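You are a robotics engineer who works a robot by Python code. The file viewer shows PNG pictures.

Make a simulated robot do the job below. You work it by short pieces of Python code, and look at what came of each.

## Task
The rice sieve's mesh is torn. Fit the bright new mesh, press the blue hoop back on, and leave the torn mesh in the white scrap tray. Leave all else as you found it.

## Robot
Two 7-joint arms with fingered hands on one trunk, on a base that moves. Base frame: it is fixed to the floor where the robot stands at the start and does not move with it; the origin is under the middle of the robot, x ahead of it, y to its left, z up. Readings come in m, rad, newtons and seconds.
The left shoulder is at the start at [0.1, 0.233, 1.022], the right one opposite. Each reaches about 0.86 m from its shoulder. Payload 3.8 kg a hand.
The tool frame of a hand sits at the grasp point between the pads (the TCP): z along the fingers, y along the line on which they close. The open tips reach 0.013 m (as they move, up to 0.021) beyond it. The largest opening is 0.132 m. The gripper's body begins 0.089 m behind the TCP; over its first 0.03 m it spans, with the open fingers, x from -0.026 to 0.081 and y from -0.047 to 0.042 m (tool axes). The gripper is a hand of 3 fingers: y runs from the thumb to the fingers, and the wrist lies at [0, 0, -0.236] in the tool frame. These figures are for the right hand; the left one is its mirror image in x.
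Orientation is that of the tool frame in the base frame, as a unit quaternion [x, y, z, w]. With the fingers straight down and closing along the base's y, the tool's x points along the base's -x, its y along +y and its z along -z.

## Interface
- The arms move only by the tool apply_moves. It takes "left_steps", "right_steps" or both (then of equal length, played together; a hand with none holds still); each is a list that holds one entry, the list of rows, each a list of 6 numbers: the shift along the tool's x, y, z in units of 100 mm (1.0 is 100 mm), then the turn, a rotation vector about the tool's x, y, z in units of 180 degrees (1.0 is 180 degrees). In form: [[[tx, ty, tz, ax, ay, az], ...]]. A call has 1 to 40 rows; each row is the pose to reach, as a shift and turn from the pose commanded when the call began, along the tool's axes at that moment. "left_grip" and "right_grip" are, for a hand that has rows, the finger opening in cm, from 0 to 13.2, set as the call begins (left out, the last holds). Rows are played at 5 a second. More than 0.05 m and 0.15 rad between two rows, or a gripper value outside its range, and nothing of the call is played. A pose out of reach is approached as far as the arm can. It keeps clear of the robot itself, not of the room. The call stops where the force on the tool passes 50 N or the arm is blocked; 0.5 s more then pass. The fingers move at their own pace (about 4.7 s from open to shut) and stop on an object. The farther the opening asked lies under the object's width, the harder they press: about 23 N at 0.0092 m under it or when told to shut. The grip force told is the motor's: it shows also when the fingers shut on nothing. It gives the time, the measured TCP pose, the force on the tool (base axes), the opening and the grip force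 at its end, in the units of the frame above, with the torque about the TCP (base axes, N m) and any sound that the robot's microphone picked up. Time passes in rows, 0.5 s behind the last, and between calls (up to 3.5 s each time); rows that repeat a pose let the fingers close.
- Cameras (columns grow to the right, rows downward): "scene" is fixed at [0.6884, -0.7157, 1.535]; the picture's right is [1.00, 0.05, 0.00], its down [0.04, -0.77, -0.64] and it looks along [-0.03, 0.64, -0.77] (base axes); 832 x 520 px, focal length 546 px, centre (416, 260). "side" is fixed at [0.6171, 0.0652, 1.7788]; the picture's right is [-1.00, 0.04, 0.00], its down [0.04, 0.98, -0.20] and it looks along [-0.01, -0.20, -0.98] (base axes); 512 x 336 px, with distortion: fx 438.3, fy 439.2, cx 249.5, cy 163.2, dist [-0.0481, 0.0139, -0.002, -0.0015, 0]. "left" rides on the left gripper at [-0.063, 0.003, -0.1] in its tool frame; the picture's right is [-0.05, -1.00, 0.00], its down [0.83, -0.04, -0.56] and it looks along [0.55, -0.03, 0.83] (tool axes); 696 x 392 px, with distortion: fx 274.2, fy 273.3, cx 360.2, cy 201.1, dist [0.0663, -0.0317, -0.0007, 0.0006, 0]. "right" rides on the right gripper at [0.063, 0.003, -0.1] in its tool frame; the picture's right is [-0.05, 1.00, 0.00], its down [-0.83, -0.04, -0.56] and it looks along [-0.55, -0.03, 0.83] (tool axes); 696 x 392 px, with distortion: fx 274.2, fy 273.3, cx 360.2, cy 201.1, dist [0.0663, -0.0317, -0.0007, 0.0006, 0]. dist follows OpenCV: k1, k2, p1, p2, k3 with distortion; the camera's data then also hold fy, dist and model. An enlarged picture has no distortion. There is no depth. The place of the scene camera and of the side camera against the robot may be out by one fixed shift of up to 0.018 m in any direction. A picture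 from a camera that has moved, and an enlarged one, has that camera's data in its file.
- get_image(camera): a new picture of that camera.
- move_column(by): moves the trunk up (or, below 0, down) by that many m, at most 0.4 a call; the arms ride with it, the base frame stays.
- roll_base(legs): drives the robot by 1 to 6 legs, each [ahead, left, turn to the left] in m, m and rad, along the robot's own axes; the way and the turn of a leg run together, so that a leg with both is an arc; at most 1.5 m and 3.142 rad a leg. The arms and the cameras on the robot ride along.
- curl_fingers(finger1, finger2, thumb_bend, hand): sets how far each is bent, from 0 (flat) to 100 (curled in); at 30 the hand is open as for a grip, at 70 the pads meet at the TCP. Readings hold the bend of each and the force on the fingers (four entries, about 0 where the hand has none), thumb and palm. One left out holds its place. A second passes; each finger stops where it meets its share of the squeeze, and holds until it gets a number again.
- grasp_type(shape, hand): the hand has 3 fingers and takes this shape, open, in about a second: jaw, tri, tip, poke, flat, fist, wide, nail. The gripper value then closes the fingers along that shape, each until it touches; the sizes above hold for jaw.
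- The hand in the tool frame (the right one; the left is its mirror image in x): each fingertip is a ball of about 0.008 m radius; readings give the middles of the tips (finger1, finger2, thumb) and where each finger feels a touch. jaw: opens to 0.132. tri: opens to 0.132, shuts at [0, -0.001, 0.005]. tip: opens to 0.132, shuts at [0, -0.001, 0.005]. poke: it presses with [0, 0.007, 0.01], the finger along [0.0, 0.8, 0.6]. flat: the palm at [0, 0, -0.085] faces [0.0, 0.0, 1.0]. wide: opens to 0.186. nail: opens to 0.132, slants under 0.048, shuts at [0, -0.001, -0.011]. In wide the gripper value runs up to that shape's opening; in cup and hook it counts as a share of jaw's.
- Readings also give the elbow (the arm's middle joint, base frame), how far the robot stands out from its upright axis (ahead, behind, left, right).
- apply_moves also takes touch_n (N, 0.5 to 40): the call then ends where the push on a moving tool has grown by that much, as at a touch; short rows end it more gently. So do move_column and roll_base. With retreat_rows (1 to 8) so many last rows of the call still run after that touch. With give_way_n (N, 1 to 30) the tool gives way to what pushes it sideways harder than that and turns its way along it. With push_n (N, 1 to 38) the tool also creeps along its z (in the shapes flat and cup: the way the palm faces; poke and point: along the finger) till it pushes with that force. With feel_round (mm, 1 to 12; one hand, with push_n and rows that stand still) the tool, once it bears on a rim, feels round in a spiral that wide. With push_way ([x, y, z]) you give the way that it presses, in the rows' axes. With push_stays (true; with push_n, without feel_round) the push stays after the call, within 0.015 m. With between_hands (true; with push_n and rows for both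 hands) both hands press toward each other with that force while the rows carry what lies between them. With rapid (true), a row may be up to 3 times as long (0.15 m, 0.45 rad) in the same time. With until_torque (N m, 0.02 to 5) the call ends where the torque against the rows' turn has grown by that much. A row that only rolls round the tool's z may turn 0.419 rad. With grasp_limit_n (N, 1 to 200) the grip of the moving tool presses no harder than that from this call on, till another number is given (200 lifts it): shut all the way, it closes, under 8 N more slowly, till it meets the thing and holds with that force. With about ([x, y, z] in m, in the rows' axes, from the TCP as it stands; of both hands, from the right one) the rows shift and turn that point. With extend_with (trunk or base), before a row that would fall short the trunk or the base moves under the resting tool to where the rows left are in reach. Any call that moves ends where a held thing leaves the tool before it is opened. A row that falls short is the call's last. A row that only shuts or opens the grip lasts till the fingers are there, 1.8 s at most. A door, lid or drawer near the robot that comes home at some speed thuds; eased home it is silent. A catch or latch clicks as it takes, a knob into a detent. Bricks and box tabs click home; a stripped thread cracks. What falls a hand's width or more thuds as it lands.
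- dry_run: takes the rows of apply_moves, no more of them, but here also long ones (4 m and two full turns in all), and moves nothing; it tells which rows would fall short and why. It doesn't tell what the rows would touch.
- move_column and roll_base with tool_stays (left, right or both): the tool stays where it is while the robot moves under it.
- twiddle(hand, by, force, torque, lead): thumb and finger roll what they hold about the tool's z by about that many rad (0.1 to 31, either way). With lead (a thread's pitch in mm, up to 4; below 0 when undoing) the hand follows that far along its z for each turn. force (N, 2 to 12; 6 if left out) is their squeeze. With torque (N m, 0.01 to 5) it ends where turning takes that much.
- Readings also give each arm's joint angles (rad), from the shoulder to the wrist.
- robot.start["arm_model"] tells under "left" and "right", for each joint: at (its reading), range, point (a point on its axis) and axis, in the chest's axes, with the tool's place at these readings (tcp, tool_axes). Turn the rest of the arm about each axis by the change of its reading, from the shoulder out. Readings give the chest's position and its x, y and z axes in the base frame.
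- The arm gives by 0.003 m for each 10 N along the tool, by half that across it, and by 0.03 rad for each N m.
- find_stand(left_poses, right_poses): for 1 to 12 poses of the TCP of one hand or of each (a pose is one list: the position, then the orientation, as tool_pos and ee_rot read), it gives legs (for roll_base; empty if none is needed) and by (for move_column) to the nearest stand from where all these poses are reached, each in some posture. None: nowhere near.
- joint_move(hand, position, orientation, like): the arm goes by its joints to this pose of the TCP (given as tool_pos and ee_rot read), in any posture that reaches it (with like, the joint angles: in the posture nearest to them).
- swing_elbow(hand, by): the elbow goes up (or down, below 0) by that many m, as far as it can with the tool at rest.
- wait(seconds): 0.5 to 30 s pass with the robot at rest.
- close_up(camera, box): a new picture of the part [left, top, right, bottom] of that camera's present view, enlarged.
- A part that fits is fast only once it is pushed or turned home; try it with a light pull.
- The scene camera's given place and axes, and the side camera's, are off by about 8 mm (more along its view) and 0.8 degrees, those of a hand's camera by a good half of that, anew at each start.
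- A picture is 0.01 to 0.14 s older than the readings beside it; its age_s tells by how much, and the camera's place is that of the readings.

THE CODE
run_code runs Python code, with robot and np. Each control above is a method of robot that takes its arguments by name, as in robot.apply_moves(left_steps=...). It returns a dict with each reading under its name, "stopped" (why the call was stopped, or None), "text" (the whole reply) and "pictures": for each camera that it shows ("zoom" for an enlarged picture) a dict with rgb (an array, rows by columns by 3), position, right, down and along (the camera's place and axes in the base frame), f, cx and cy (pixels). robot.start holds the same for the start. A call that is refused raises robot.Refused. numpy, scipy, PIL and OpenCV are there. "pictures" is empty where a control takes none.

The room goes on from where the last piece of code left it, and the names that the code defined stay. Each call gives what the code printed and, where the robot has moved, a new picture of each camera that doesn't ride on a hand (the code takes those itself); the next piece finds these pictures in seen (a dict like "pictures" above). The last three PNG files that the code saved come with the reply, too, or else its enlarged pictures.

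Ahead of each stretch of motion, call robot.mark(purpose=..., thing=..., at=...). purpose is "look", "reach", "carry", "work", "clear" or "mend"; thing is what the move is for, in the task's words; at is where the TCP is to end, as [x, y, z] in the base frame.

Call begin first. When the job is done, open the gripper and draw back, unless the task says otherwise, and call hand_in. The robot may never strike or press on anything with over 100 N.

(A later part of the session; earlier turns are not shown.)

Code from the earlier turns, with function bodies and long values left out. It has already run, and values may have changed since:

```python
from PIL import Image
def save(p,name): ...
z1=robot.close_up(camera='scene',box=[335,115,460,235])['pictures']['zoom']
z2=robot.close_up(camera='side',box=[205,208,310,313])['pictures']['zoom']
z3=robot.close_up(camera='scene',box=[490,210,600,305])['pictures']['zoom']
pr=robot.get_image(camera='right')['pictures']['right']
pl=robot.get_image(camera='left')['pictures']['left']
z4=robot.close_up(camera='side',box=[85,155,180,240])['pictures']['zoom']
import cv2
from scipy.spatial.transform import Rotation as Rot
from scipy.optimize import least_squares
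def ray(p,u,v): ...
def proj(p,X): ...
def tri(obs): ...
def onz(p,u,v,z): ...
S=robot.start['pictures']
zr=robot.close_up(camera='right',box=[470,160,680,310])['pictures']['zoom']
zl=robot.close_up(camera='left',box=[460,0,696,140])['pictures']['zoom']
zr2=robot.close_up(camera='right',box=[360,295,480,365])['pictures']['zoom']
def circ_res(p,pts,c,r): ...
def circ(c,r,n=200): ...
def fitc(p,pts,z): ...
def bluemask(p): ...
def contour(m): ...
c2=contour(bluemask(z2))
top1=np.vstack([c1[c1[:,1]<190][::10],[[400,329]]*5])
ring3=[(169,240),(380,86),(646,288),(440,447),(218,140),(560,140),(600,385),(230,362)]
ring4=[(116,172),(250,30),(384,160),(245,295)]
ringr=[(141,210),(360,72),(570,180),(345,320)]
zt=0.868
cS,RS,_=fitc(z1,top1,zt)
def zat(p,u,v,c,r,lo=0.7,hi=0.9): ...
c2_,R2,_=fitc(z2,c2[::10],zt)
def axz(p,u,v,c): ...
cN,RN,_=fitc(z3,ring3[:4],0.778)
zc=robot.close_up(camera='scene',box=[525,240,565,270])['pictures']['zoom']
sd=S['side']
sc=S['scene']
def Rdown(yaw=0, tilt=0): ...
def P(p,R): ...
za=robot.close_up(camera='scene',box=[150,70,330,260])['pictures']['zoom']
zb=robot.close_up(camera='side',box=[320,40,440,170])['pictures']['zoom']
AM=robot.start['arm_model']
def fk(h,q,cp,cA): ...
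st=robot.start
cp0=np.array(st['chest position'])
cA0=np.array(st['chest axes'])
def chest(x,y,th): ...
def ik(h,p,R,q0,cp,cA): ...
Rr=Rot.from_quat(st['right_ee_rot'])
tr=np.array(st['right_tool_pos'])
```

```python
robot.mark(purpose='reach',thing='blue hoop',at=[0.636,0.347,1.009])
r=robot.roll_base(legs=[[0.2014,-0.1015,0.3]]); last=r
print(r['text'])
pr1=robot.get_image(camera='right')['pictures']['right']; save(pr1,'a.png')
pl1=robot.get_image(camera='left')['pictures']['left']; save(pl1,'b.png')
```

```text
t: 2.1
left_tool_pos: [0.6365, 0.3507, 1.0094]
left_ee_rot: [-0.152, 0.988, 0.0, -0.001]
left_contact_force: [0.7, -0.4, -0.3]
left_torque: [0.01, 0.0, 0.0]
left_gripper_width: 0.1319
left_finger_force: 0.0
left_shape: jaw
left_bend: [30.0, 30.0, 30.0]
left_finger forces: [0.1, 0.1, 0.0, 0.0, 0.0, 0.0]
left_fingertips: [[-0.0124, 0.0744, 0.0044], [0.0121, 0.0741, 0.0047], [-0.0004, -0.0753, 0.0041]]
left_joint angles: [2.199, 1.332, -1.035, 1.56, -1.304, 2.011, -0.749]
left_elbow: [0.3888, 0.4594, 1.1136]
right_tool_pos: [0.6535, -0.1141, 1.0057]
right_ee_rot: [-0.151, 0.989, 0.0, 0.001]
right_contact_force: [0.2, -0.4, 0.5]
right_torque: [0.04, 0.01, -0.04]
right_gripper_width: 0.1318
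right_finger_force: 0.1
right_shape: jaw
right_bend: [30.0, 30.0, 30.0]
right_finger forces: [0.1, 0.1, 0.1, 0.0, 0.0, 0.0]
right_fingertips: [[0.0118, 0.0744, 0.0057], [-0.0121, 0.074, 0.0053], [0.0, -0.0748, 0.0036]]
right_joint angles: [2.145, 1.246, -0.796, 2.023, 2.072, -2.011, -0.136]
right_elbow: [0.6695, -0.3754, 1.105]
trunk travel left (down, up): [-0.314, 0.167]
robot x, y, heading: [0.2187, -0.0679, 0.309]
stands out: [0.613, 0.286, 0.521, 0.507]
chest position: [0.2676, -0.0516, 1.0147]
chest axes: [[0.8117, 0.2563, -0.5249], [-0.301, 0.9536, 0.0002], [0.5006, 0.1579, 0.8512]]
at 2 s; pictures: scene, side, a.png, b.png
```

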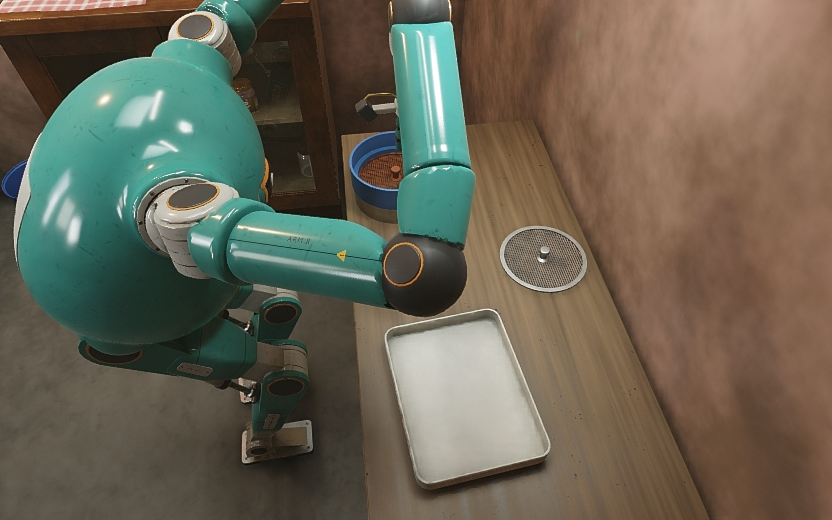

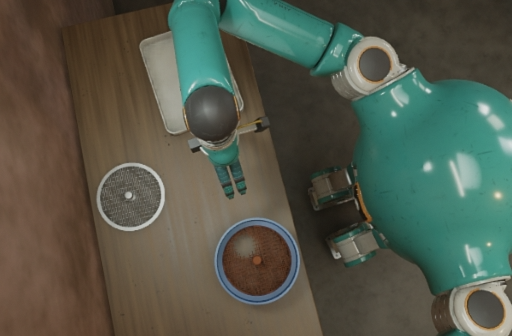

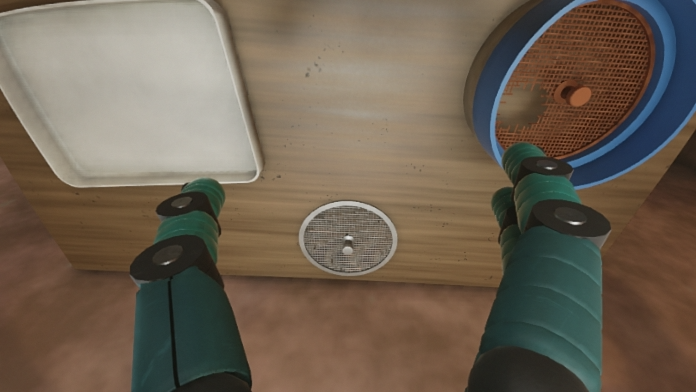

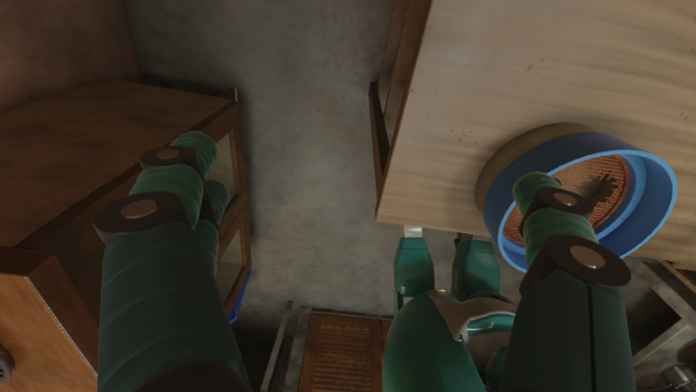

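```python
zr3=robot.close_up(camera='right',box=[450,0,696,200])['pictures']['zoom']; save(zr3,'a.png')
zr4=robot.close_up(camera='right',box=[285,192,410,285])['pictures']['zoom']; save(zr4,'b.png')
zl2=robot.close_up(camera='left',box=[460,115,696,280])['pictures']['zoom']; save(zl2,'c.png')
```

```text
at 2 s; pictures: a.png, b.png, c.png
```

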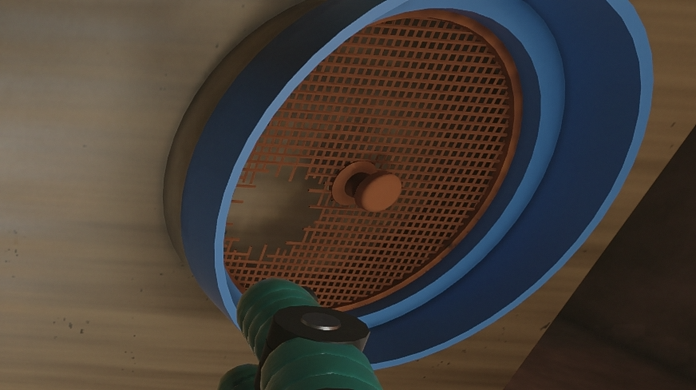

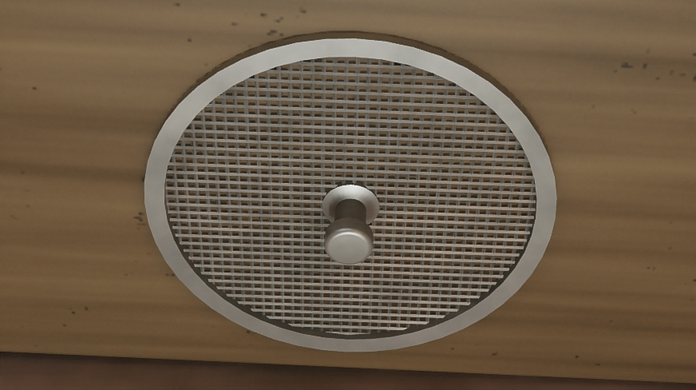

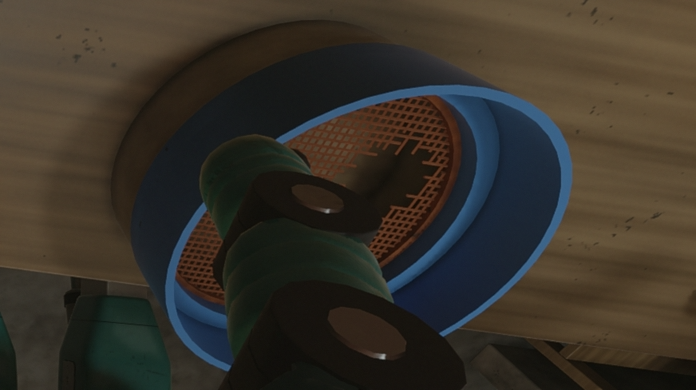

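```python
def corr(p,e):
    M=np.array([p['right'],p['down'],p['along']]).T
    M2=M@Rot.from_rotvec(e[3:]).as_matrix()
    q=dict(p); q['position']=p['position']+M@e[:3]; q['right'],q['down'],q['along']=M2.T; return q
CO=[('scene',z1,'hoop',[(208,200),(605,197),(408,71),(400,329)]+[tuple(x) for x in top1[:-5:8]]),
    ('side',z2,'hoop',[tuple(x) for x in c2[::80]]),
    ('left',zl,'hoop',[(190,0),(172,70),(161,150),(170,233),(200,295),(260,345),(360,367),(450,352),(550,313),(690,210)]),
    ('left',zl2,'hoop',[(572,172),(450,85),(165,290),(350,103),(500,296),(200,358)]),
    ('right',zr3,'hoop',[(214,250),(654,62),(380,368),(300,71),(550,269)]),
    ('right',zr,'hoop',[(570,190),(447,106),(415,351)]),
    ('scene',z3,'ring',ring3[:4]),('side',z4,'ring',ring4),('right',zr2,'ring',ringr),
    ('right',zr4,'ring',[(144,190),(556,195),(350,39),(350,352)])]
PO=[('scene',z1,'ok',407.5,235),('side',z2,'ok',254,164),('left',zl,'ok',436,51),('right',zr3,'ok',382,192),
    ('scene',z3,'nk',415.5,217),('side',z4,'nk',240,157),('right',zr2,'nk',363,258),('right',zr4,'nk',348,247),
    ('scene',z1,'tc',174,88),('left',pl,'tc',369,141),('left',pl1,'tc',376,221)]
cams=['scene','side','left','right']
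G0={'hoop':[0.601,0.079,0.868,0.086],'ring':[0.887,-0.073,0.778,0.079],'ok':[0.601,0.079,0.844],'nk':[0.887,-0.073,0.798],'tc':[0.467,0.259,0.777]}
def BA(CO,PO,G0,extra=None):
    keys=list(G0); 
    def unpack(x):
        E={c:x[6*i:6*i+6] for i,c in enumerate(cams)}; G={}; k=24
        for n in keys: G[n]=x[k:k+len(G0[n])]; k+=len(G0[n])
        return E,G
    def f(x,show=False):
        E,G=unpack(x); out=[]
        for c,p,n,pts in CO:
            rr=circ_res(corr(p,E[c]),pts,G[n][:3],G[n][3]); out+=list(rr/0.0007*np.sqrt(4/len(pts)))
            if show: print(c,n,(rr*1000).round(1))
        for c,p,n,u,v in PO:
            q=corr(p,E[c]); d=(G[n][:3]-q['position'])@q['along']; rr=(proj(q,G[n][:3])[0]-[u,v])/q['f']*d; out+=list(rr/0.001)
            if show: print(c,n,(rr*1000).round(1))
        for c in cams:
            s=(0.009,0.012) if c in('scene','side') else (0.003,0.006)
            out+=list(E[c][:3]/s[0])+list(E[c][3:]/s[1])
        if extra: out+=list(extra(E,G))
        return np.array(out)
    x0=np.r_[np.zeros(24),np.concatenate([G0[n] for n in keys])]
    s=least_squares(f,x0); f(s.x,True)
    sig=np.sqrt(np.diag(np.linalg.pinv(s.jac.T@s.jac)))
    E,G=unpack(s.x); _,Gs=unpack(sig)
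    for c in cams: print(c,E[c])
    for n in keys: print(n,G[n],'+-',Gs[n])
    return E,G
ex=lambda E,G: np.r_[(G['ring'][:2]-G['nk'][:2])/0.0003,(G['hoop'][:2]-G['ok'][:2])/0.001]
E,G=BA(CO,PO,G0,ex)
```

```text
scene hoop [-0.   0.8 -0.  -0.2  0.1  0.1  0.1  0.1 -0.1 -0.1]
side hoop [ 0.4 -3.1 -0.2  0.2 -0.1 -0.4 -0.6 -0.6 -0.4  0.3]
left hoop [ 0.3 -0.4 -0.1  0.2  0.2  0.1  0.5  0.2  1.1  0.1]
left hoop [ 0.5  0.4  0.   0.6 -0.3  0.2]
right hoop [ 0.2  1.1  0.5 -1.  -2.8]
right hoop [-0.1  0.3  0.7]
scene ring [0.3 0.  0.2 0. ]
side ring [ 0.2  0.3  0.4 -0. ]
right ring [ 0.1 -0.2 -0.4 -0.1]
right ring [-0.5  0.2 -0.3 -0.1]
scene ok [-0.2 -0.5]
side ok [-0.1  0.4]
left ok [-0.   0.1]
right ok [-0.6 -0. ]
scene nk [0.5 0.3]
side nk [ 0.8 -0.3]
right nk [0.6 0. ]
right nk [-0.1  0.2]
scene tc [-0. -0.]
left tc [-0.2  0.1]
left tc [ 0.2 -0.1]
scene [-0.0019  0.002  -0.009   0.0024 -0.0075 -0.0071]
side [-0.0053 -0.0064  0.0005 -0.0028  0.0115 -0.0024]
left [-0.0016 -0.0001  0.0024 -0.0036 -0.0024 -0.0024]
right [ 0.0015 -0.001  -0.0022  0.0115  0.0033 -0.0045]
hoop [0.5963 0.0808 0.8643 0.0865] +- [0.0017 0.0018 0.0025 0.0003]
ring [ 0.8775 -0.0723  0.7789  0.0781] +- [0.0026 0.0026 0.0028 0.0004]
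ok [0.5962 0.0806 0.8412] +- [0.0018 0.0019 0.0026]
nk [ 0.8775 -0.0723  0.799 ] +- [0.0026 0.0026 0.0028]
tc [0.4573 0.2621 0.7756] +- [0.0018 0.0016 0.0031]
at 2 s; pictures: none, as the robot has not moved
```

```python
from scipy.spatial.transform import Slerp
def pose(h): return np.array(last[h+'_tool_pos']),Rot.from_quat(last[h+'_ee_rot'])
def path(p0,R0,pts,R1,n=None,step=0.035,blend=0.04):
    W=[np.array(p0,float)]+[np.array(p,float) for p in pts]; D=[W[0]]
    for i in range(1,len(W)-1):
        a,b,c=W[i-1],W[i],W[i+1]; la,lc=np.linalg.norm(b-a),np.linalg.norm(c-b)
        s=b+(a-b)/la*min(blend,la*0.5); e=b+(c-b)/lc*min(blend,lc*0.5)
        for t in np.linspace(0,1,15): D.append((1-t)**2*s+2*t*(1-t)*b+t*t*e)
    D.append(W[-1]); D=np.array(D); L=np.r_[0,np.cumsum(np.linalg.norm(np.diff(D,axis=0),axis=1)+1e-9)]
    ang=(R1*R0.inv()).magnitude()
    if n is None: n=max(3,int(np.ceil(max(1.5*L[-1]/step,1.5*ang/0.12))))
    t=np.arange(1,n+1)/n; s=3*t**2-2*t**3
    sl=Slerp([0,1],Rot.concatenate([R0,R1]))
    return [(np.array([np.interp(x*L[-1],L,D[:,k]) for k in range(3)]),sl(min(x,1))) for x in s]
def rows(h,poses):
    p0,R0=pose(h)
    return [[list(map(float,np.r_[R0.inv().apply(p-p0)*10,(R0.inv()*R).as_rotvec()/np.pi])) for p,R in poses]]
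def rep(h):
    r=last; print('t',r['t'],'stopped',r['stopped']); 
    for k in ('tool_pos','ee_rot','contact_force','torque','gripper_width','finger_force','finger forces','fingertips'): print(' ',h,k,r[h+'_'+k])
    for l in r['text'].split('\n'):
        if l.split(':')[0] not in robot.start: print('  >',l)
def go(h,pts,R1=None,grip=None,n=None,step=0.035,blend=0.04,hold=0,dry=False,**kw):
    global last
    p0,R0=pose(h); ps=path(p0,R0,pts,R1 if R1 is not None else R0,n,step,blend); ps+=[ps[-1]]*hold
    a={h+'_steps':rows(h,ps)}
    if dry: print(robot.dry_run(**a)['text']); return
    if grip is not None: a[h+'_grip']=grip
    last=robot.apply_moves(**a,**kw); rep(h); return last
def pic(c,name=None):
    p=robot.get_image(camera=c)['pictures'][c]
    if name: save(p,name)
    return p
def zoom(c,box,name=None,gamma=1):
    p=robot.close_up(camera=c,box=[int(b) for b in box])['pictures']['zoom']
    if name: Image.fromarray(np.clip((p['rgb']/255.)**gamma*255,0,255).astype(np.uint8)).save(name)
    return p
C=np.array([0.5963,0.0808]); YL=17.5; RL=Rdown(YL); uL=RL.apply([0,1,0])
gp=np.r_[C,0]+0.0847*uL; print(gp)
go('left',[[gp[0]+0.005,gp[1]+0.015,0.96],[gp[0],gp[1],0.895]],RL,n=15,dry=True)
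robot.mark(purpose='reach',thing='blue hoop',at=[float(gp[0]),float(gp[1]),0.851])
go('left',[[gp[0]+0.005,gp[1]+0.015,0.96],[gp[0],gp[1],0.895]],RL,grip=3.5,n=15,blend=0.08)
pl2=pic('left','a.png'); pr2=pic('right','b.png')
```

```text
[0.5708 0.1616 0.    ]
every row is in reach
left fingertips at the last pose, as now bent (base frame): [[0.559, 0.237, 0.891], [0.536, 0.229, 0.891], [0.592, 0.091, 0.892]]
t 5.3 stopped None
  left tool_pos [0.5703, 0.1626, 0.8938]
  left ee_rot [-0.152, 0.988, 0.0, -0.001]
  left contact_force [0.0, -0.3, 0.6]
  left torque [-0.03, 0.01, -0.01]
  left gripper_width 0.0339
  left finger_force 0.1
  left finger forces [0.0, 0.0, 0.1, 0.1, 0.0, 0.1]
  left fingertips [[-0.012, 0.0244, 0.0048], [0.0113, 0.0248, 0.0047], [-0.0009, -0.0261, 0.0037]]
  > left joints allow a turn about the tool's z of: [2.967, -3.142]
at 5 s; pictures: scene, side, a.png, b.png
```

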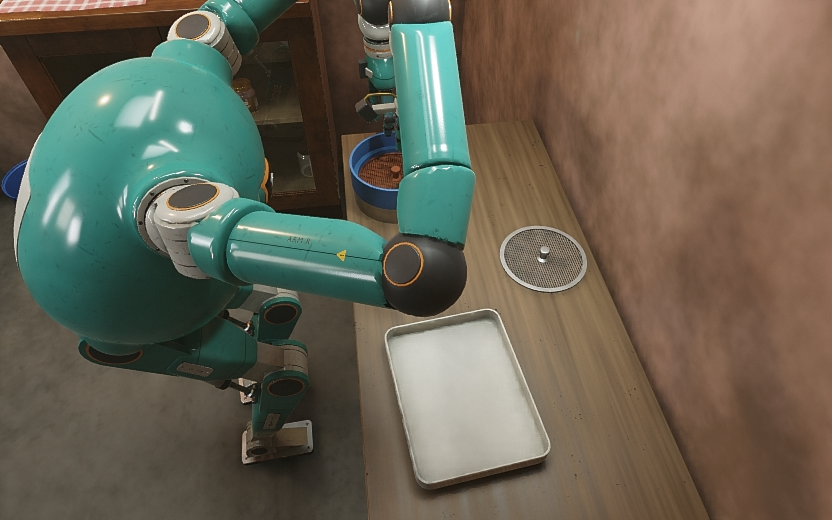

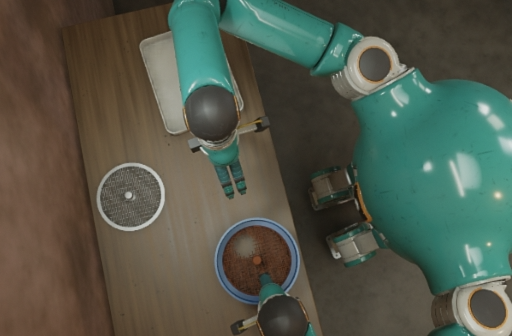

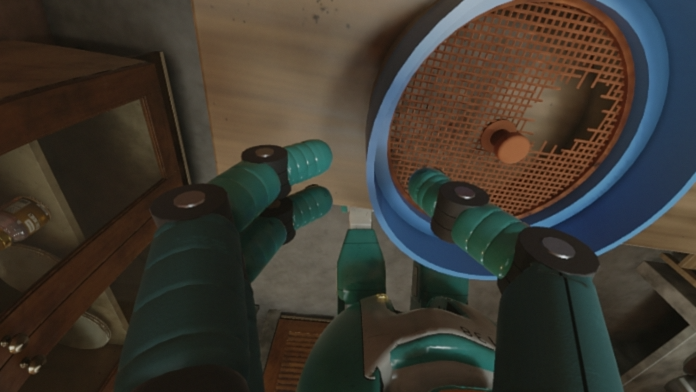

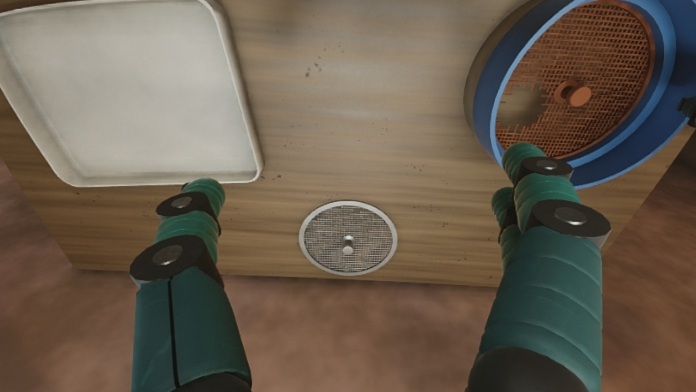

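```python
lastA=last
zl3=zoom('left',[270,110,560,290])
def overlay(p,cam,items,name,scale=2,gamma=1):
    im=cv2.resize(np.clip((p['rgb']/255.)**gamma*255,0,255).astype(np.uint8),None,fx=scale,fy=scale,interpolation=cv2.INTER_CUBIC); q=corr(p,E[cam])
    for X in items:
        for u,v in proj(q,X):
            if abs(u)<3000 and abs(v)<3000: cv2.circle(im,(int(round((u+.5)*scale)),int(round((v+.5)*scale))),1,(255,255,0),-1)
    Image.fromarray(im).save(name)
def ball(p,c,r=0.008):
    d=c-p['position']; d/=np.linalg.norm(d); a=np.cross(d,[0.1,0.2,1]); a/=np.linalg.norm(a); b=np.cross(d,a); t=np.linspace(0,6.28,40)[:,None]
    return c+r*(np.cos(t)*a+np.sin(t)*b)
def tips(h):
    p,R=pose(h); return p+R.apply(last[h+'_fingertips'])
it=[circ(G['hoop'][:3],G['hoop'][3]),circ(G['ok'],0.008,30)]+[ball(pl2,t) for t in tips('left')]
overlay(pl2,'left',it,'a.png'); overlay(zl3,'left',it,'b.png')
```

```text
at 5 s; pictures: a.png, b.png
```

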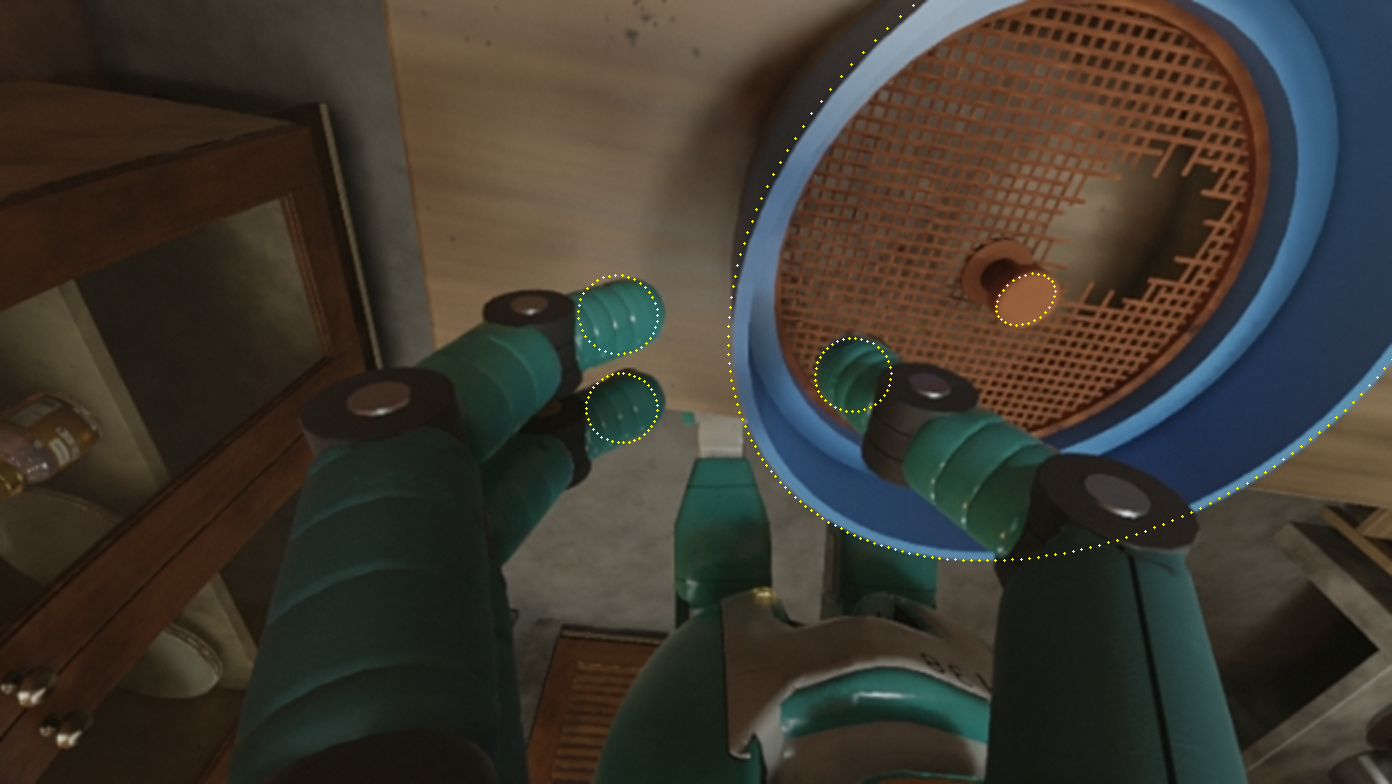

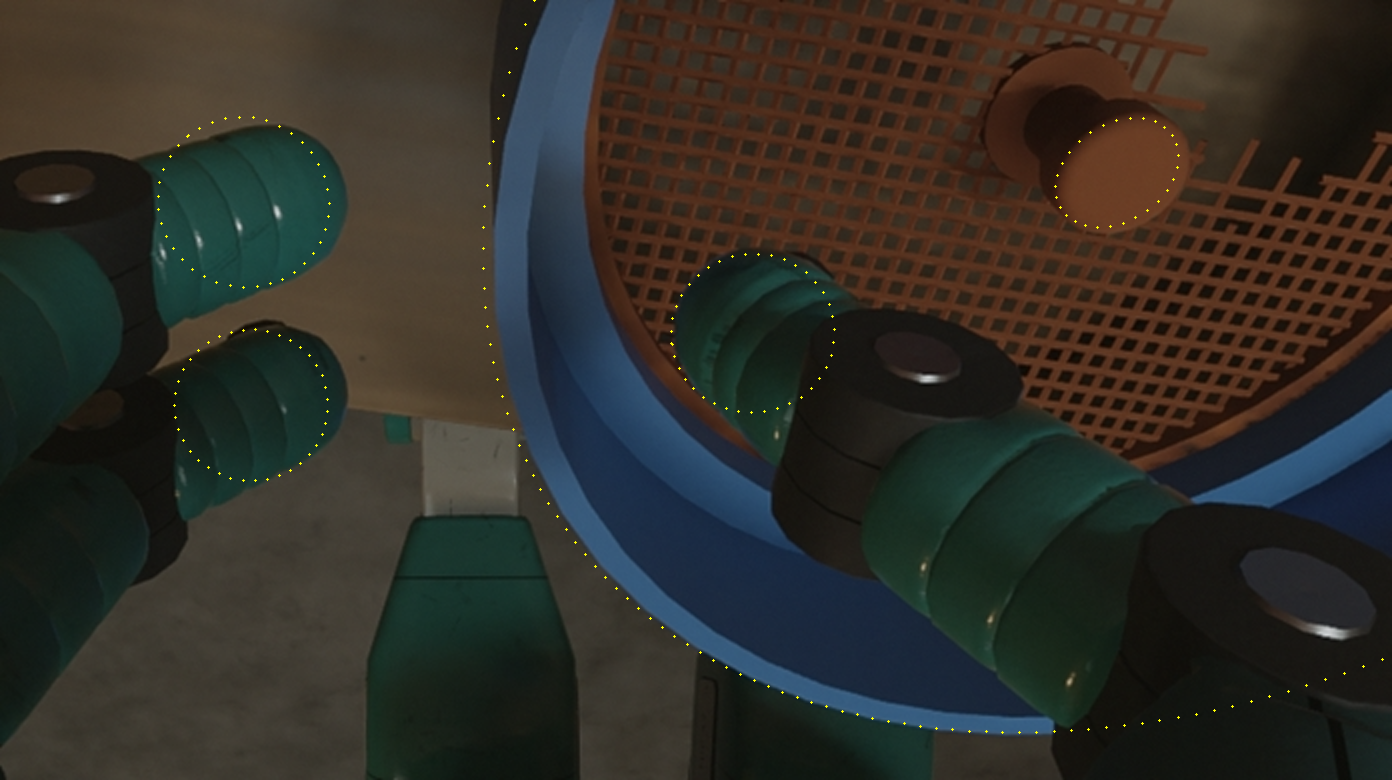

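```python
CO.append(('left',zl3,'hoop',[(247,112),(272,0),(505,365),(350,332)]))
PO.append(('left',zl3,'ok',562,86.5))
E,G=BA(CO,PO,G0,ex)
C=G['hoop'][:2].copy(); gp=np.r_[C,0]+0.0846*uL; gp[2]=0.851; print(gp)
robot.mark(purpose='reach',thing='blue hoop',at=list(map(float,gp)))
go('left',[gp],RL,grip=2.2,n=5)
def grip(h,w,n=1,**kw):
    global last
    last=robot.apply_moves(**{h+'_steps':[[[0]*6]*n],h+'_grip':w},**kw); rep(h)
if last['stopped'] is None and np.linalg.norm(last['left_contact_force'])<3:
    grip('left',0)
pl3=pic('left','a.png'); zr5=zoom('right',[450,0,696,200],'b.png',0.7)
```

```text
scene hoop [-0.1  0.9 -0.1 -0.2  0.1  0.   0.   0.2 -0.1 -0.1]
side hoop [ 0.4 -3.1 -0.2  0.2 -0.2 -0.5 -0.7 -0.7 -0.4  0.3]
left hoop [ 0.5 -0.2  0.   0.3  0.2  0.   0.3  0.1  1.1  0.1]
left hoop [ 0.6  0.5  0.3  0.8 -0.   0.3]
right hoop [ 0.2  1.   0.5 -1.  -2.8]
right hoop [-0.1  0.3  0.7]
scene ring [ 0.3  0.   0.2 -0. ]
side ring [ 0.2  0.3  0.3 -0. ]
right ring [ 0.1 -0.1 -0.4 -0.1]
right ring [-0.6  0.2 -0.3 -0.1]
left hoop [-0.7 -0.4 -1.   1.7]
scene ok [-0.1 -0.5]
side ok [-0.2  0.3]
left ok [0.1 0.1]
right ok [-0.7  0.1]
scene nk [0.5 0.3]
side nk [ 0.8 -0.3]
right nk [0.6 0. ]
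right nk [-0.1  0.2]
scene tc [0.1 0.1]
left tc [-0.3  0.2]
left tc [ 0.3 -0. ]
left ok [-0.5  0.4]
scene [-0.0025  0.0024 -0.0104  0.0022 -0.0065 -0.0071]
side [-0.0056 -0.0069 -0.0002 -0.0025  0.0114 -0.0026]
left [-0.0019 -0.001   0.0022 -0.0042 -0.0006  0.0002]
right [ 0.0006 -0.0008 -0.0024  0.0113  0.0032 -0.0046]
hoop [0.5967 0.0801 0.8643 0.0866] +- [0.0015 0.0016 0.0023 0.0003]
ring [ 0.8781 -0.0731  0.7789  0.0782] +- [0.0022 0.0024 0.0027 0.0003]
ok [0.5967 0.0799 0.8412] +- [0.0015 0.0017 0.0024]
nk [ 0.8782 -0.0731  0.7991] +- [0.0022 0.0024 0.0027]
tc [0.4578 0.2617 0.7753] +- [0.0016 0.0015 0.0029]
[0.5712 0.1608 0.851 ]
t 6.7 stopped None
  left tool_pos [0.5715, 0.1589, 0.8536]
  left ee_rot [-0.152, 0.988, 0.0, -0.001]
  left contact_force [-0.6, -0.5, -0.1]
  left torque [0.03, 0.03, -0.04]
  left gripper_width 0.0214
  left finger_force 0.0
  left finger forces [0.1, 0.0, 0.0, 0.0, 0.0, 0.0]
  left fingertips [[-0.012, 0.0178, 0.0053], [0.0123, 0.018, 0.005], [0.0001, -0.0199, 0.005]]
  > left joints allow a turn about the tool's z of: [2.967, -3.142]
t 8.0 stopped None
  left tool_pos [0.5702, 0.161, 0.8524]
  left ee_rot [-0.152, 0.988, 0.0, -0.001]
  left contact_force [-1.1, 1.8, -0.5]
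  left torque [0.04, -0.01, -0.01]
  left gripper_width 0.0006
  left finger_force 23.5
  left finger forces [6.3, 6.0, 0.0, 0.0, 11.6, 0.1]
  left fingertips [[-0.0126, 0.0075, 0.0049], [0.0122, 0.0085, 0.0045], [0.0003, -0.007, 0.0029]]
  > left_mean force: [0.04, 0.4, -0.04]
  > left_touch: [[-0.0105, 0.0029, 0.005], [0.0108, 0.002, 0.0046], [0.0, -0.001, 0.0027]]
  > right_mean force: [0.11, 0.15, -0.03]
  > left joints allow a turn about the tool's z of: [2.967, -3.142]
at 8 s; pictures: scene, side, a.png, b.png
```

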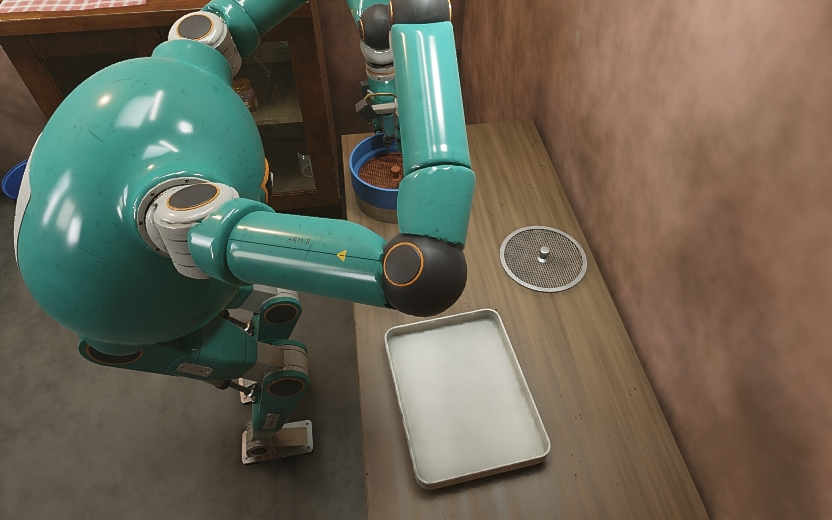

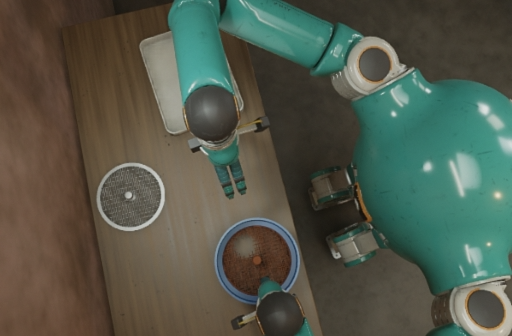

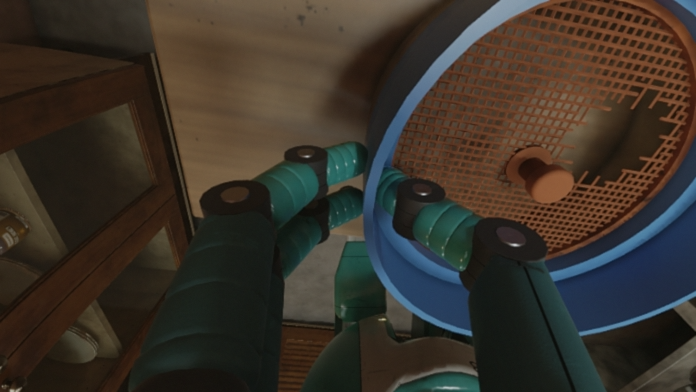

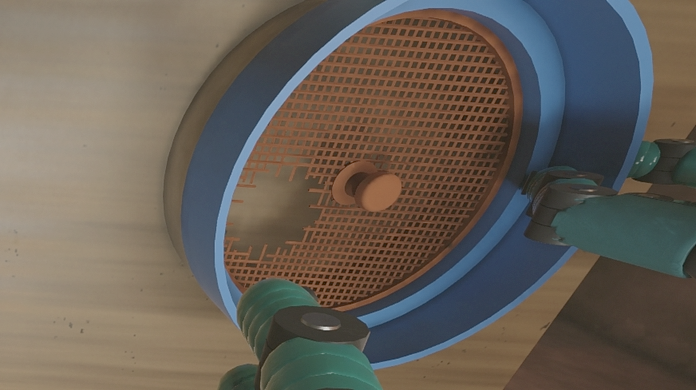

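```python
seatL=pose('left'); seatTips=last['left_fingertips']
zs0=zoom('scene',[335,115,460,235]); zd0=zoom('side',[205,208,310,313])
p0=seatL[0]
robot.mark(purpose='work',thing='blue hoop',at=list(map(float,p0+[0,0,0.015])))
go('left',[p0+[0,0,0.015]],n=6,hold=2)
pl4=pic('left','a.png'); zr6=zoom('right',[450,0,696,200],'b.png',0.7); zs1=zoom('scene',[335,115,460,235],'c.png',0.7)
```

```text
t 9.8 stopped None
  left tool_pos [0.5719, 0.1611, 0.8674]
  left ee_rot [-0.152, 0.988, 0.001, -0.001]
  left contact_force [0.2, -1.3, -5.0]
  left torque [0.06, 0.02, -0.01]
  left gripper_width 0.0004
  left finger_force 22.9
  left finger forces [9.3, 9.5, 0.0, 0.1, 20.7, 0.0]
  left fingertips [[-0.0126, 0.0071, 0.0051], [0.0111, 0.0069, 0.0052], [0.0003, -0.007, 0.0029]]
  > left_mean force: [0.81, -1.5, -4.57]
  > left_touch: [[-0.0101, 0.0012, 0.0055], [0.0113, 0.0029, 0.005], [-0.0004, -0.0007, 0.0025]]
  > right_mean force: [0.32, 0.01, 0.11]
  > left joints allow a turn about the tool's z of: [2.967, -3.142]
at 10 s; pictures: scene, side, a.png, b.png, c.png
```

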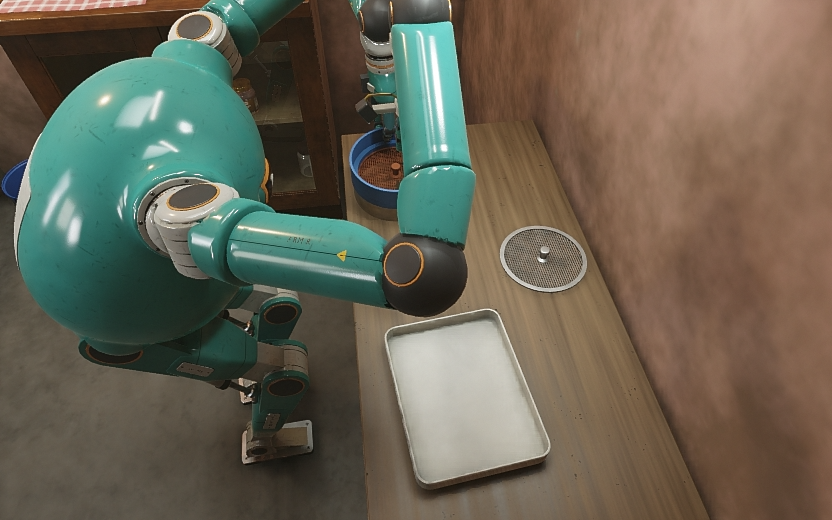

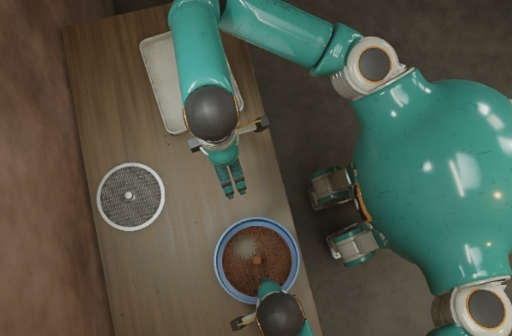

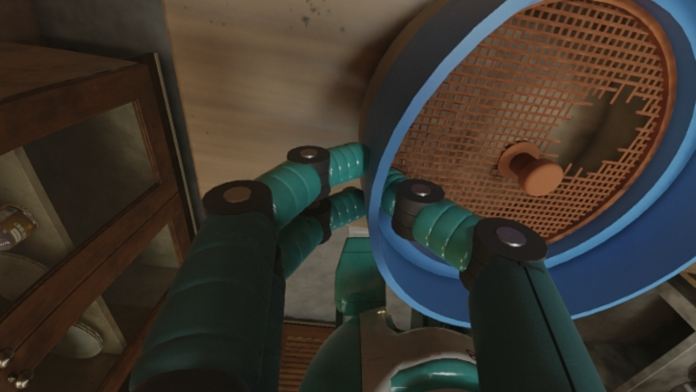

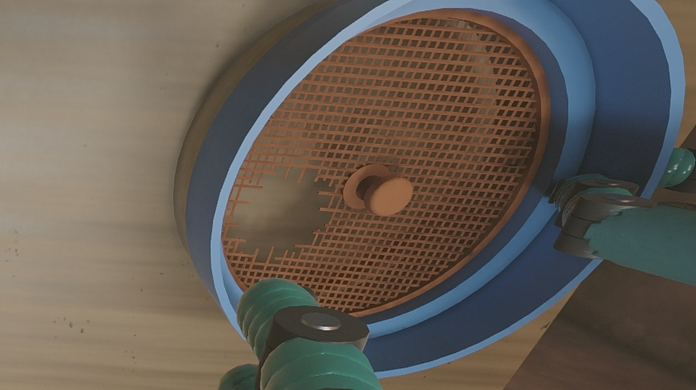

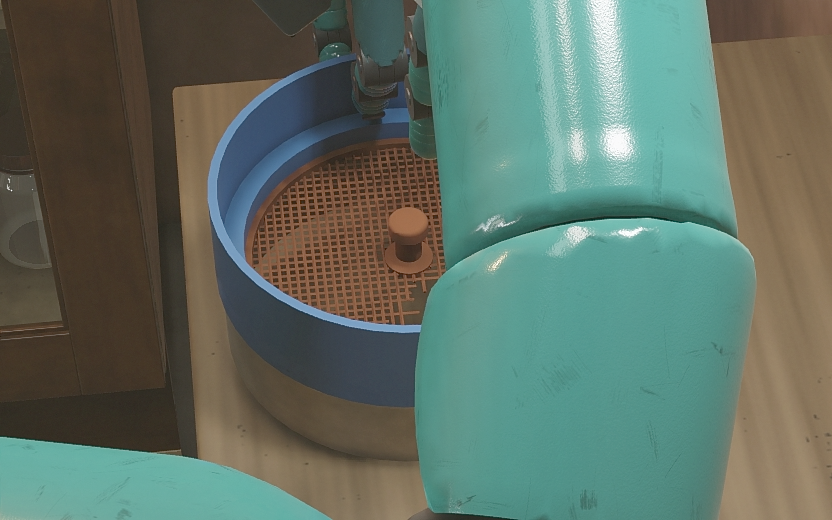

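```python
Xb,e=tri([(za,428,128),(zb,183,130)]); print('box in tool',Rr.inv().apply(Xb-tr),e)
def go2(L,Rr_,lg=None,rg=None,dry=False,**kw):
    global last
    n=max(len(L),len(Rr_)); L=L+[L[-1]]*(n-len(L)); Rr_=Rr_+[Rr_[-1]]*(n-len(Rr_))
    a=dict(left_steps=rows('left',L),right_steps=rows('right',Rr_))
    if dry: print(robot.dry_run(**a)['text']); return
    if lg is not None: a['left_grip']=lg
    if rg is not None: a['right_grip']=rg
    last=robot.apply_moves(**a,**kw); rep('left'); rep('right'); return last
RP=Rdown(100,27)
K=np.r_[C,0.8412]
thumb=np.array([0,-0.009,0.004])
pP=K+[0,0,0.008]-RP.apply(thumb); pre=pP+RP.apply([0,0,-0.04]); print(pP,pre)
Lp=path(*pose('left'),[seatL[0]],RL,n=6)
Rp=path(*pose('right'),[pP+RP.apply([0,0,-0.11]),pP],RP,n=20,blend=0.07)
go2(Lp,Rp,dry=True)
cp,cA=np.array(last['chest position']),np.array(last['chest axes'])
q,e,m=ik('right',pP,RP,np.array(last['right_joint angles']),cp,cA); print(q,e,m,fk('right',q,cp,cA)[2])
```

```text
box in tool [-0.048   0.0045 -0.1277] [0.0019, 0.0019]
[0.5881 0.0768 0.8528] [0.5913 0.0589 0.8884]
every row is in reach
left fingertips at the last pose, as now bent (base frame): [[0.579, 0.171, 0.848], [0.556, 0.164, 0.848], [0.571, 0.154, 0.85]]
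right fingertips at the last pose, as now bent (base frame): [[0.516, 0.055, 0.844], [0.512, 0.076, 0.855], [0.661, 0.091, 0.85]]
[ 1.8224  0.9161 -0.9389  2.2303  1.5103 -1.3674 -1.3049] 4.304813395435086e-06 0.28293061125874797 [[ 0.3365 -0.2124  1.0039]
 [ 0.3832 -0.2621  1.0143]
 [ 0.4773 -0.2823  1.0041]
 [ 0.7035 -0.3015  0.9875]
 [ 0.6908 -0.2059  1.013 ]
 [ 0.6067 -0.0289  1.0634]
 [ 0.6024 -0.0043  1.0144]]
at 10 s; pictures: scene, side
```

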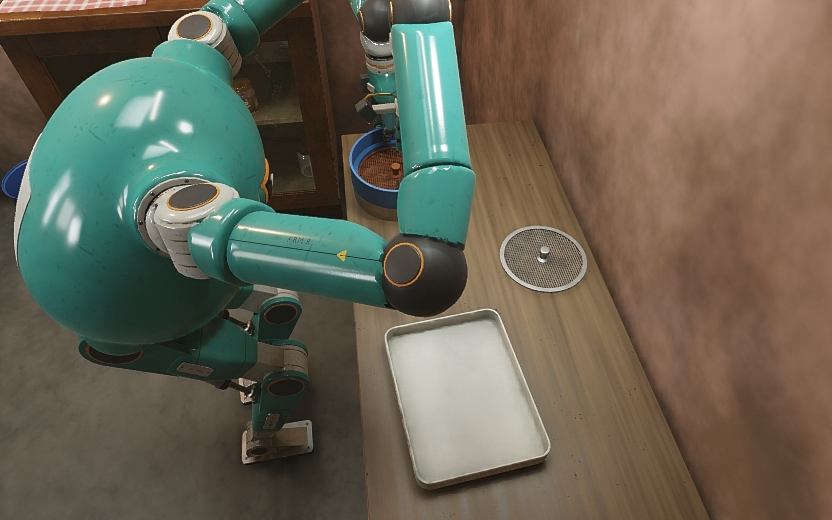

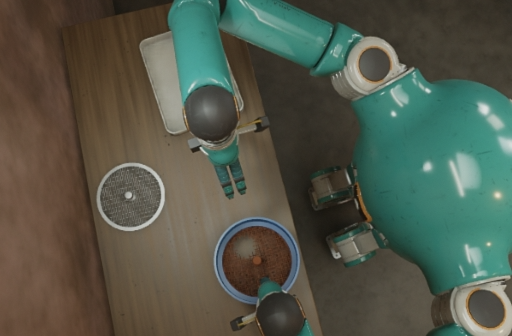

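```python
pre=pP+RP.apply([0,0,-0.025])
Rp=path(*pose('right'),[pP+RP.apply([0,0,-0.11]),pre],RP,n=20,blend=0.07)
robot.mark(purpose='reach',thing='knob of the torn mesh, to hold the sieve down',at=list(map(float,pP)))
go2(Lp,Rp,rg=0)
pl5=pic('left','a.png'); pr3=pic('right','b.png'); zs2=zoom('scene',[335,115,460,235],'c.png',0.7)
```

```text
t 14.3 stopped None
  left tool_pos [0.5696, 0.1602, 0.8521]
  left ee_rot [-0.152, 0.988, 0.0, 0.004]
  left contact_force [-0.1, 0.4, -2.0]
  left torque [0.0, 0.01, 0.02]
  left gripper_width 0.0004
  left finger_force 23.2
  left finger forces [10.6, 9.7, 0.0, 0.0, 19.4, 0.1]
  left fingertips [[-0.0123, 0.0082, 0.0044], [0.0111, 0.0069, 0.0052], [0.0003, -0.007, 0.0029]]
  > left_touch: [[-0.0104, 0.0026, 0.0052], [0.0111, 0.002, 0.0053], [0.0007, -0.0008, 0.0023]]
  > left joints allow a turn about the tool's z of: [2.967, -3.142]
  > right joints allow a turn about the tool's z of: [4.189, -1.571]
t 14.3 stopped None
  right tool_pos [0.5898, 0.0637, 0.8757]
  right ee_rot [0.746, -0.624, -0.179, -0.149]
  right contact_force [-0.2, 0.2, 0.7]
  right torque [-0.01, 0.0, -0.03]
  right gripper_width 0.0169
  right finger_force 0.1
  right finger forces [0.0, 0.0, 0.0, 0.0, 0.0, 0.1]
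  right fingertips [[0.0119, 0.0133, 0.0052], [-0.0115, 0.0124, 0.0051], [-0.0004, -0.0205, 0.0041]]
  > left_touch: [[-0.0104, 0.0026, 0.0052], [0.0111, 0.002, 0.0053], [0.0007, -0.0008, 0.0023]]
  > left joints allow a turn about the tool's z of: [2.967, -3.142]
  > right joints allow a turn about the tool's z of: [4.189, -1.571]
at 15 s; pictures: scene, side, a.png, b.png, c.png
```

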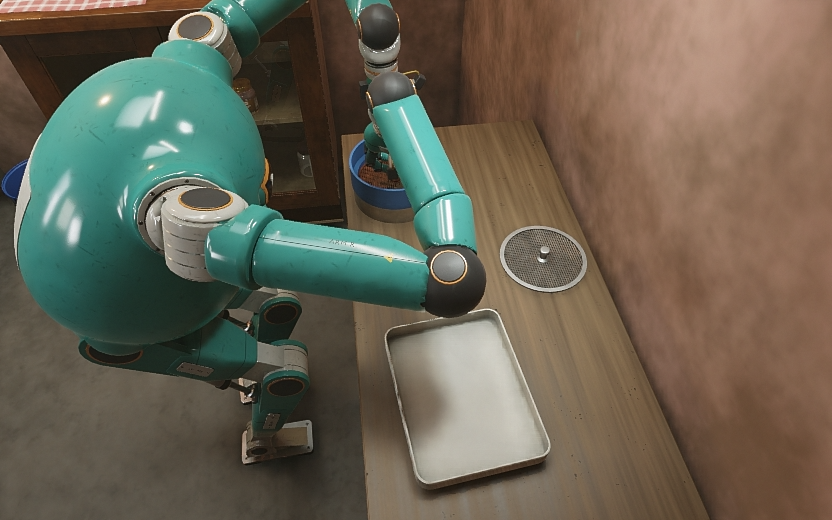

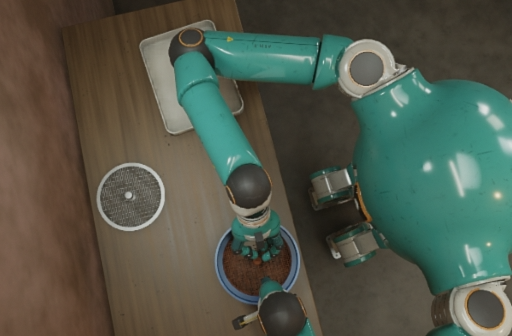

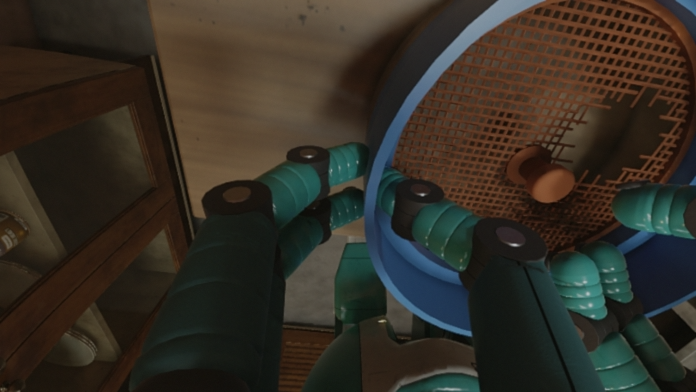

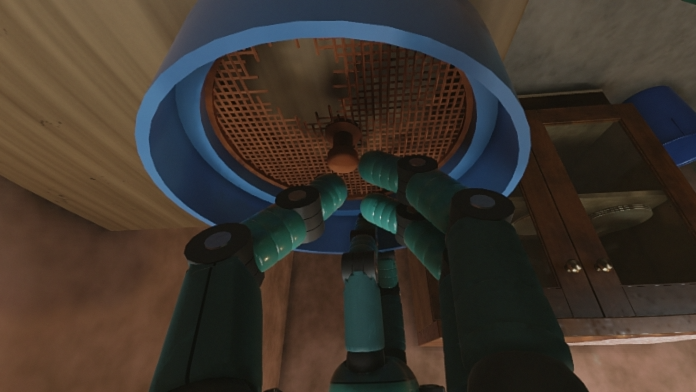

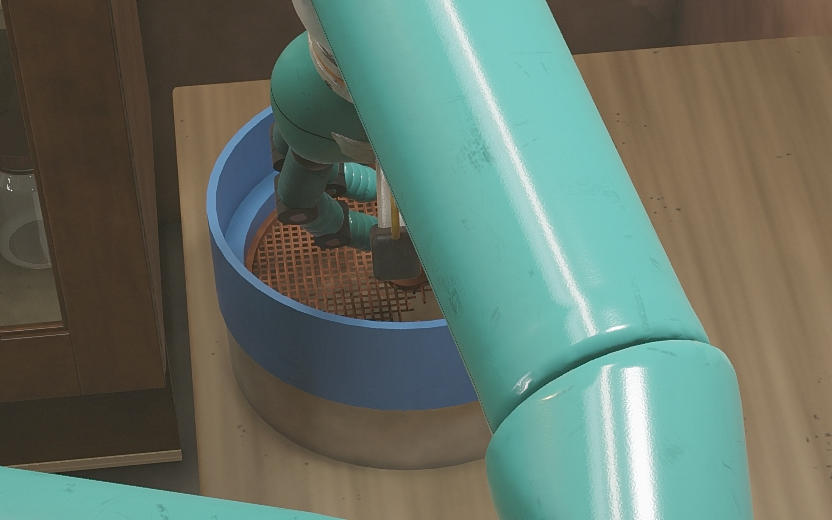

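```python
r=robot.get_image(camera='right'); print(r['text']); pr3=r['pictures']['right']
it=[circ(G['hoop'][:3],G['hoop'][3]),circ(G['ok'],0.008,30)]
overlay(pr3,'right',it,'a.png',gamma=0.7)
pl5=pic('left'); overlay(pl5,'left',it,'b.png',gamma=0.7)
print(tri([(corr(pr3,E['right']),342.5,163),(corr(pl5,E['left']),552,186)]))
```

```text
taken
(array([0.596 , 0.0825, 0.8423]), [0.0015, 0.0015])
at 15 s; pictures: a.png, b.png
```

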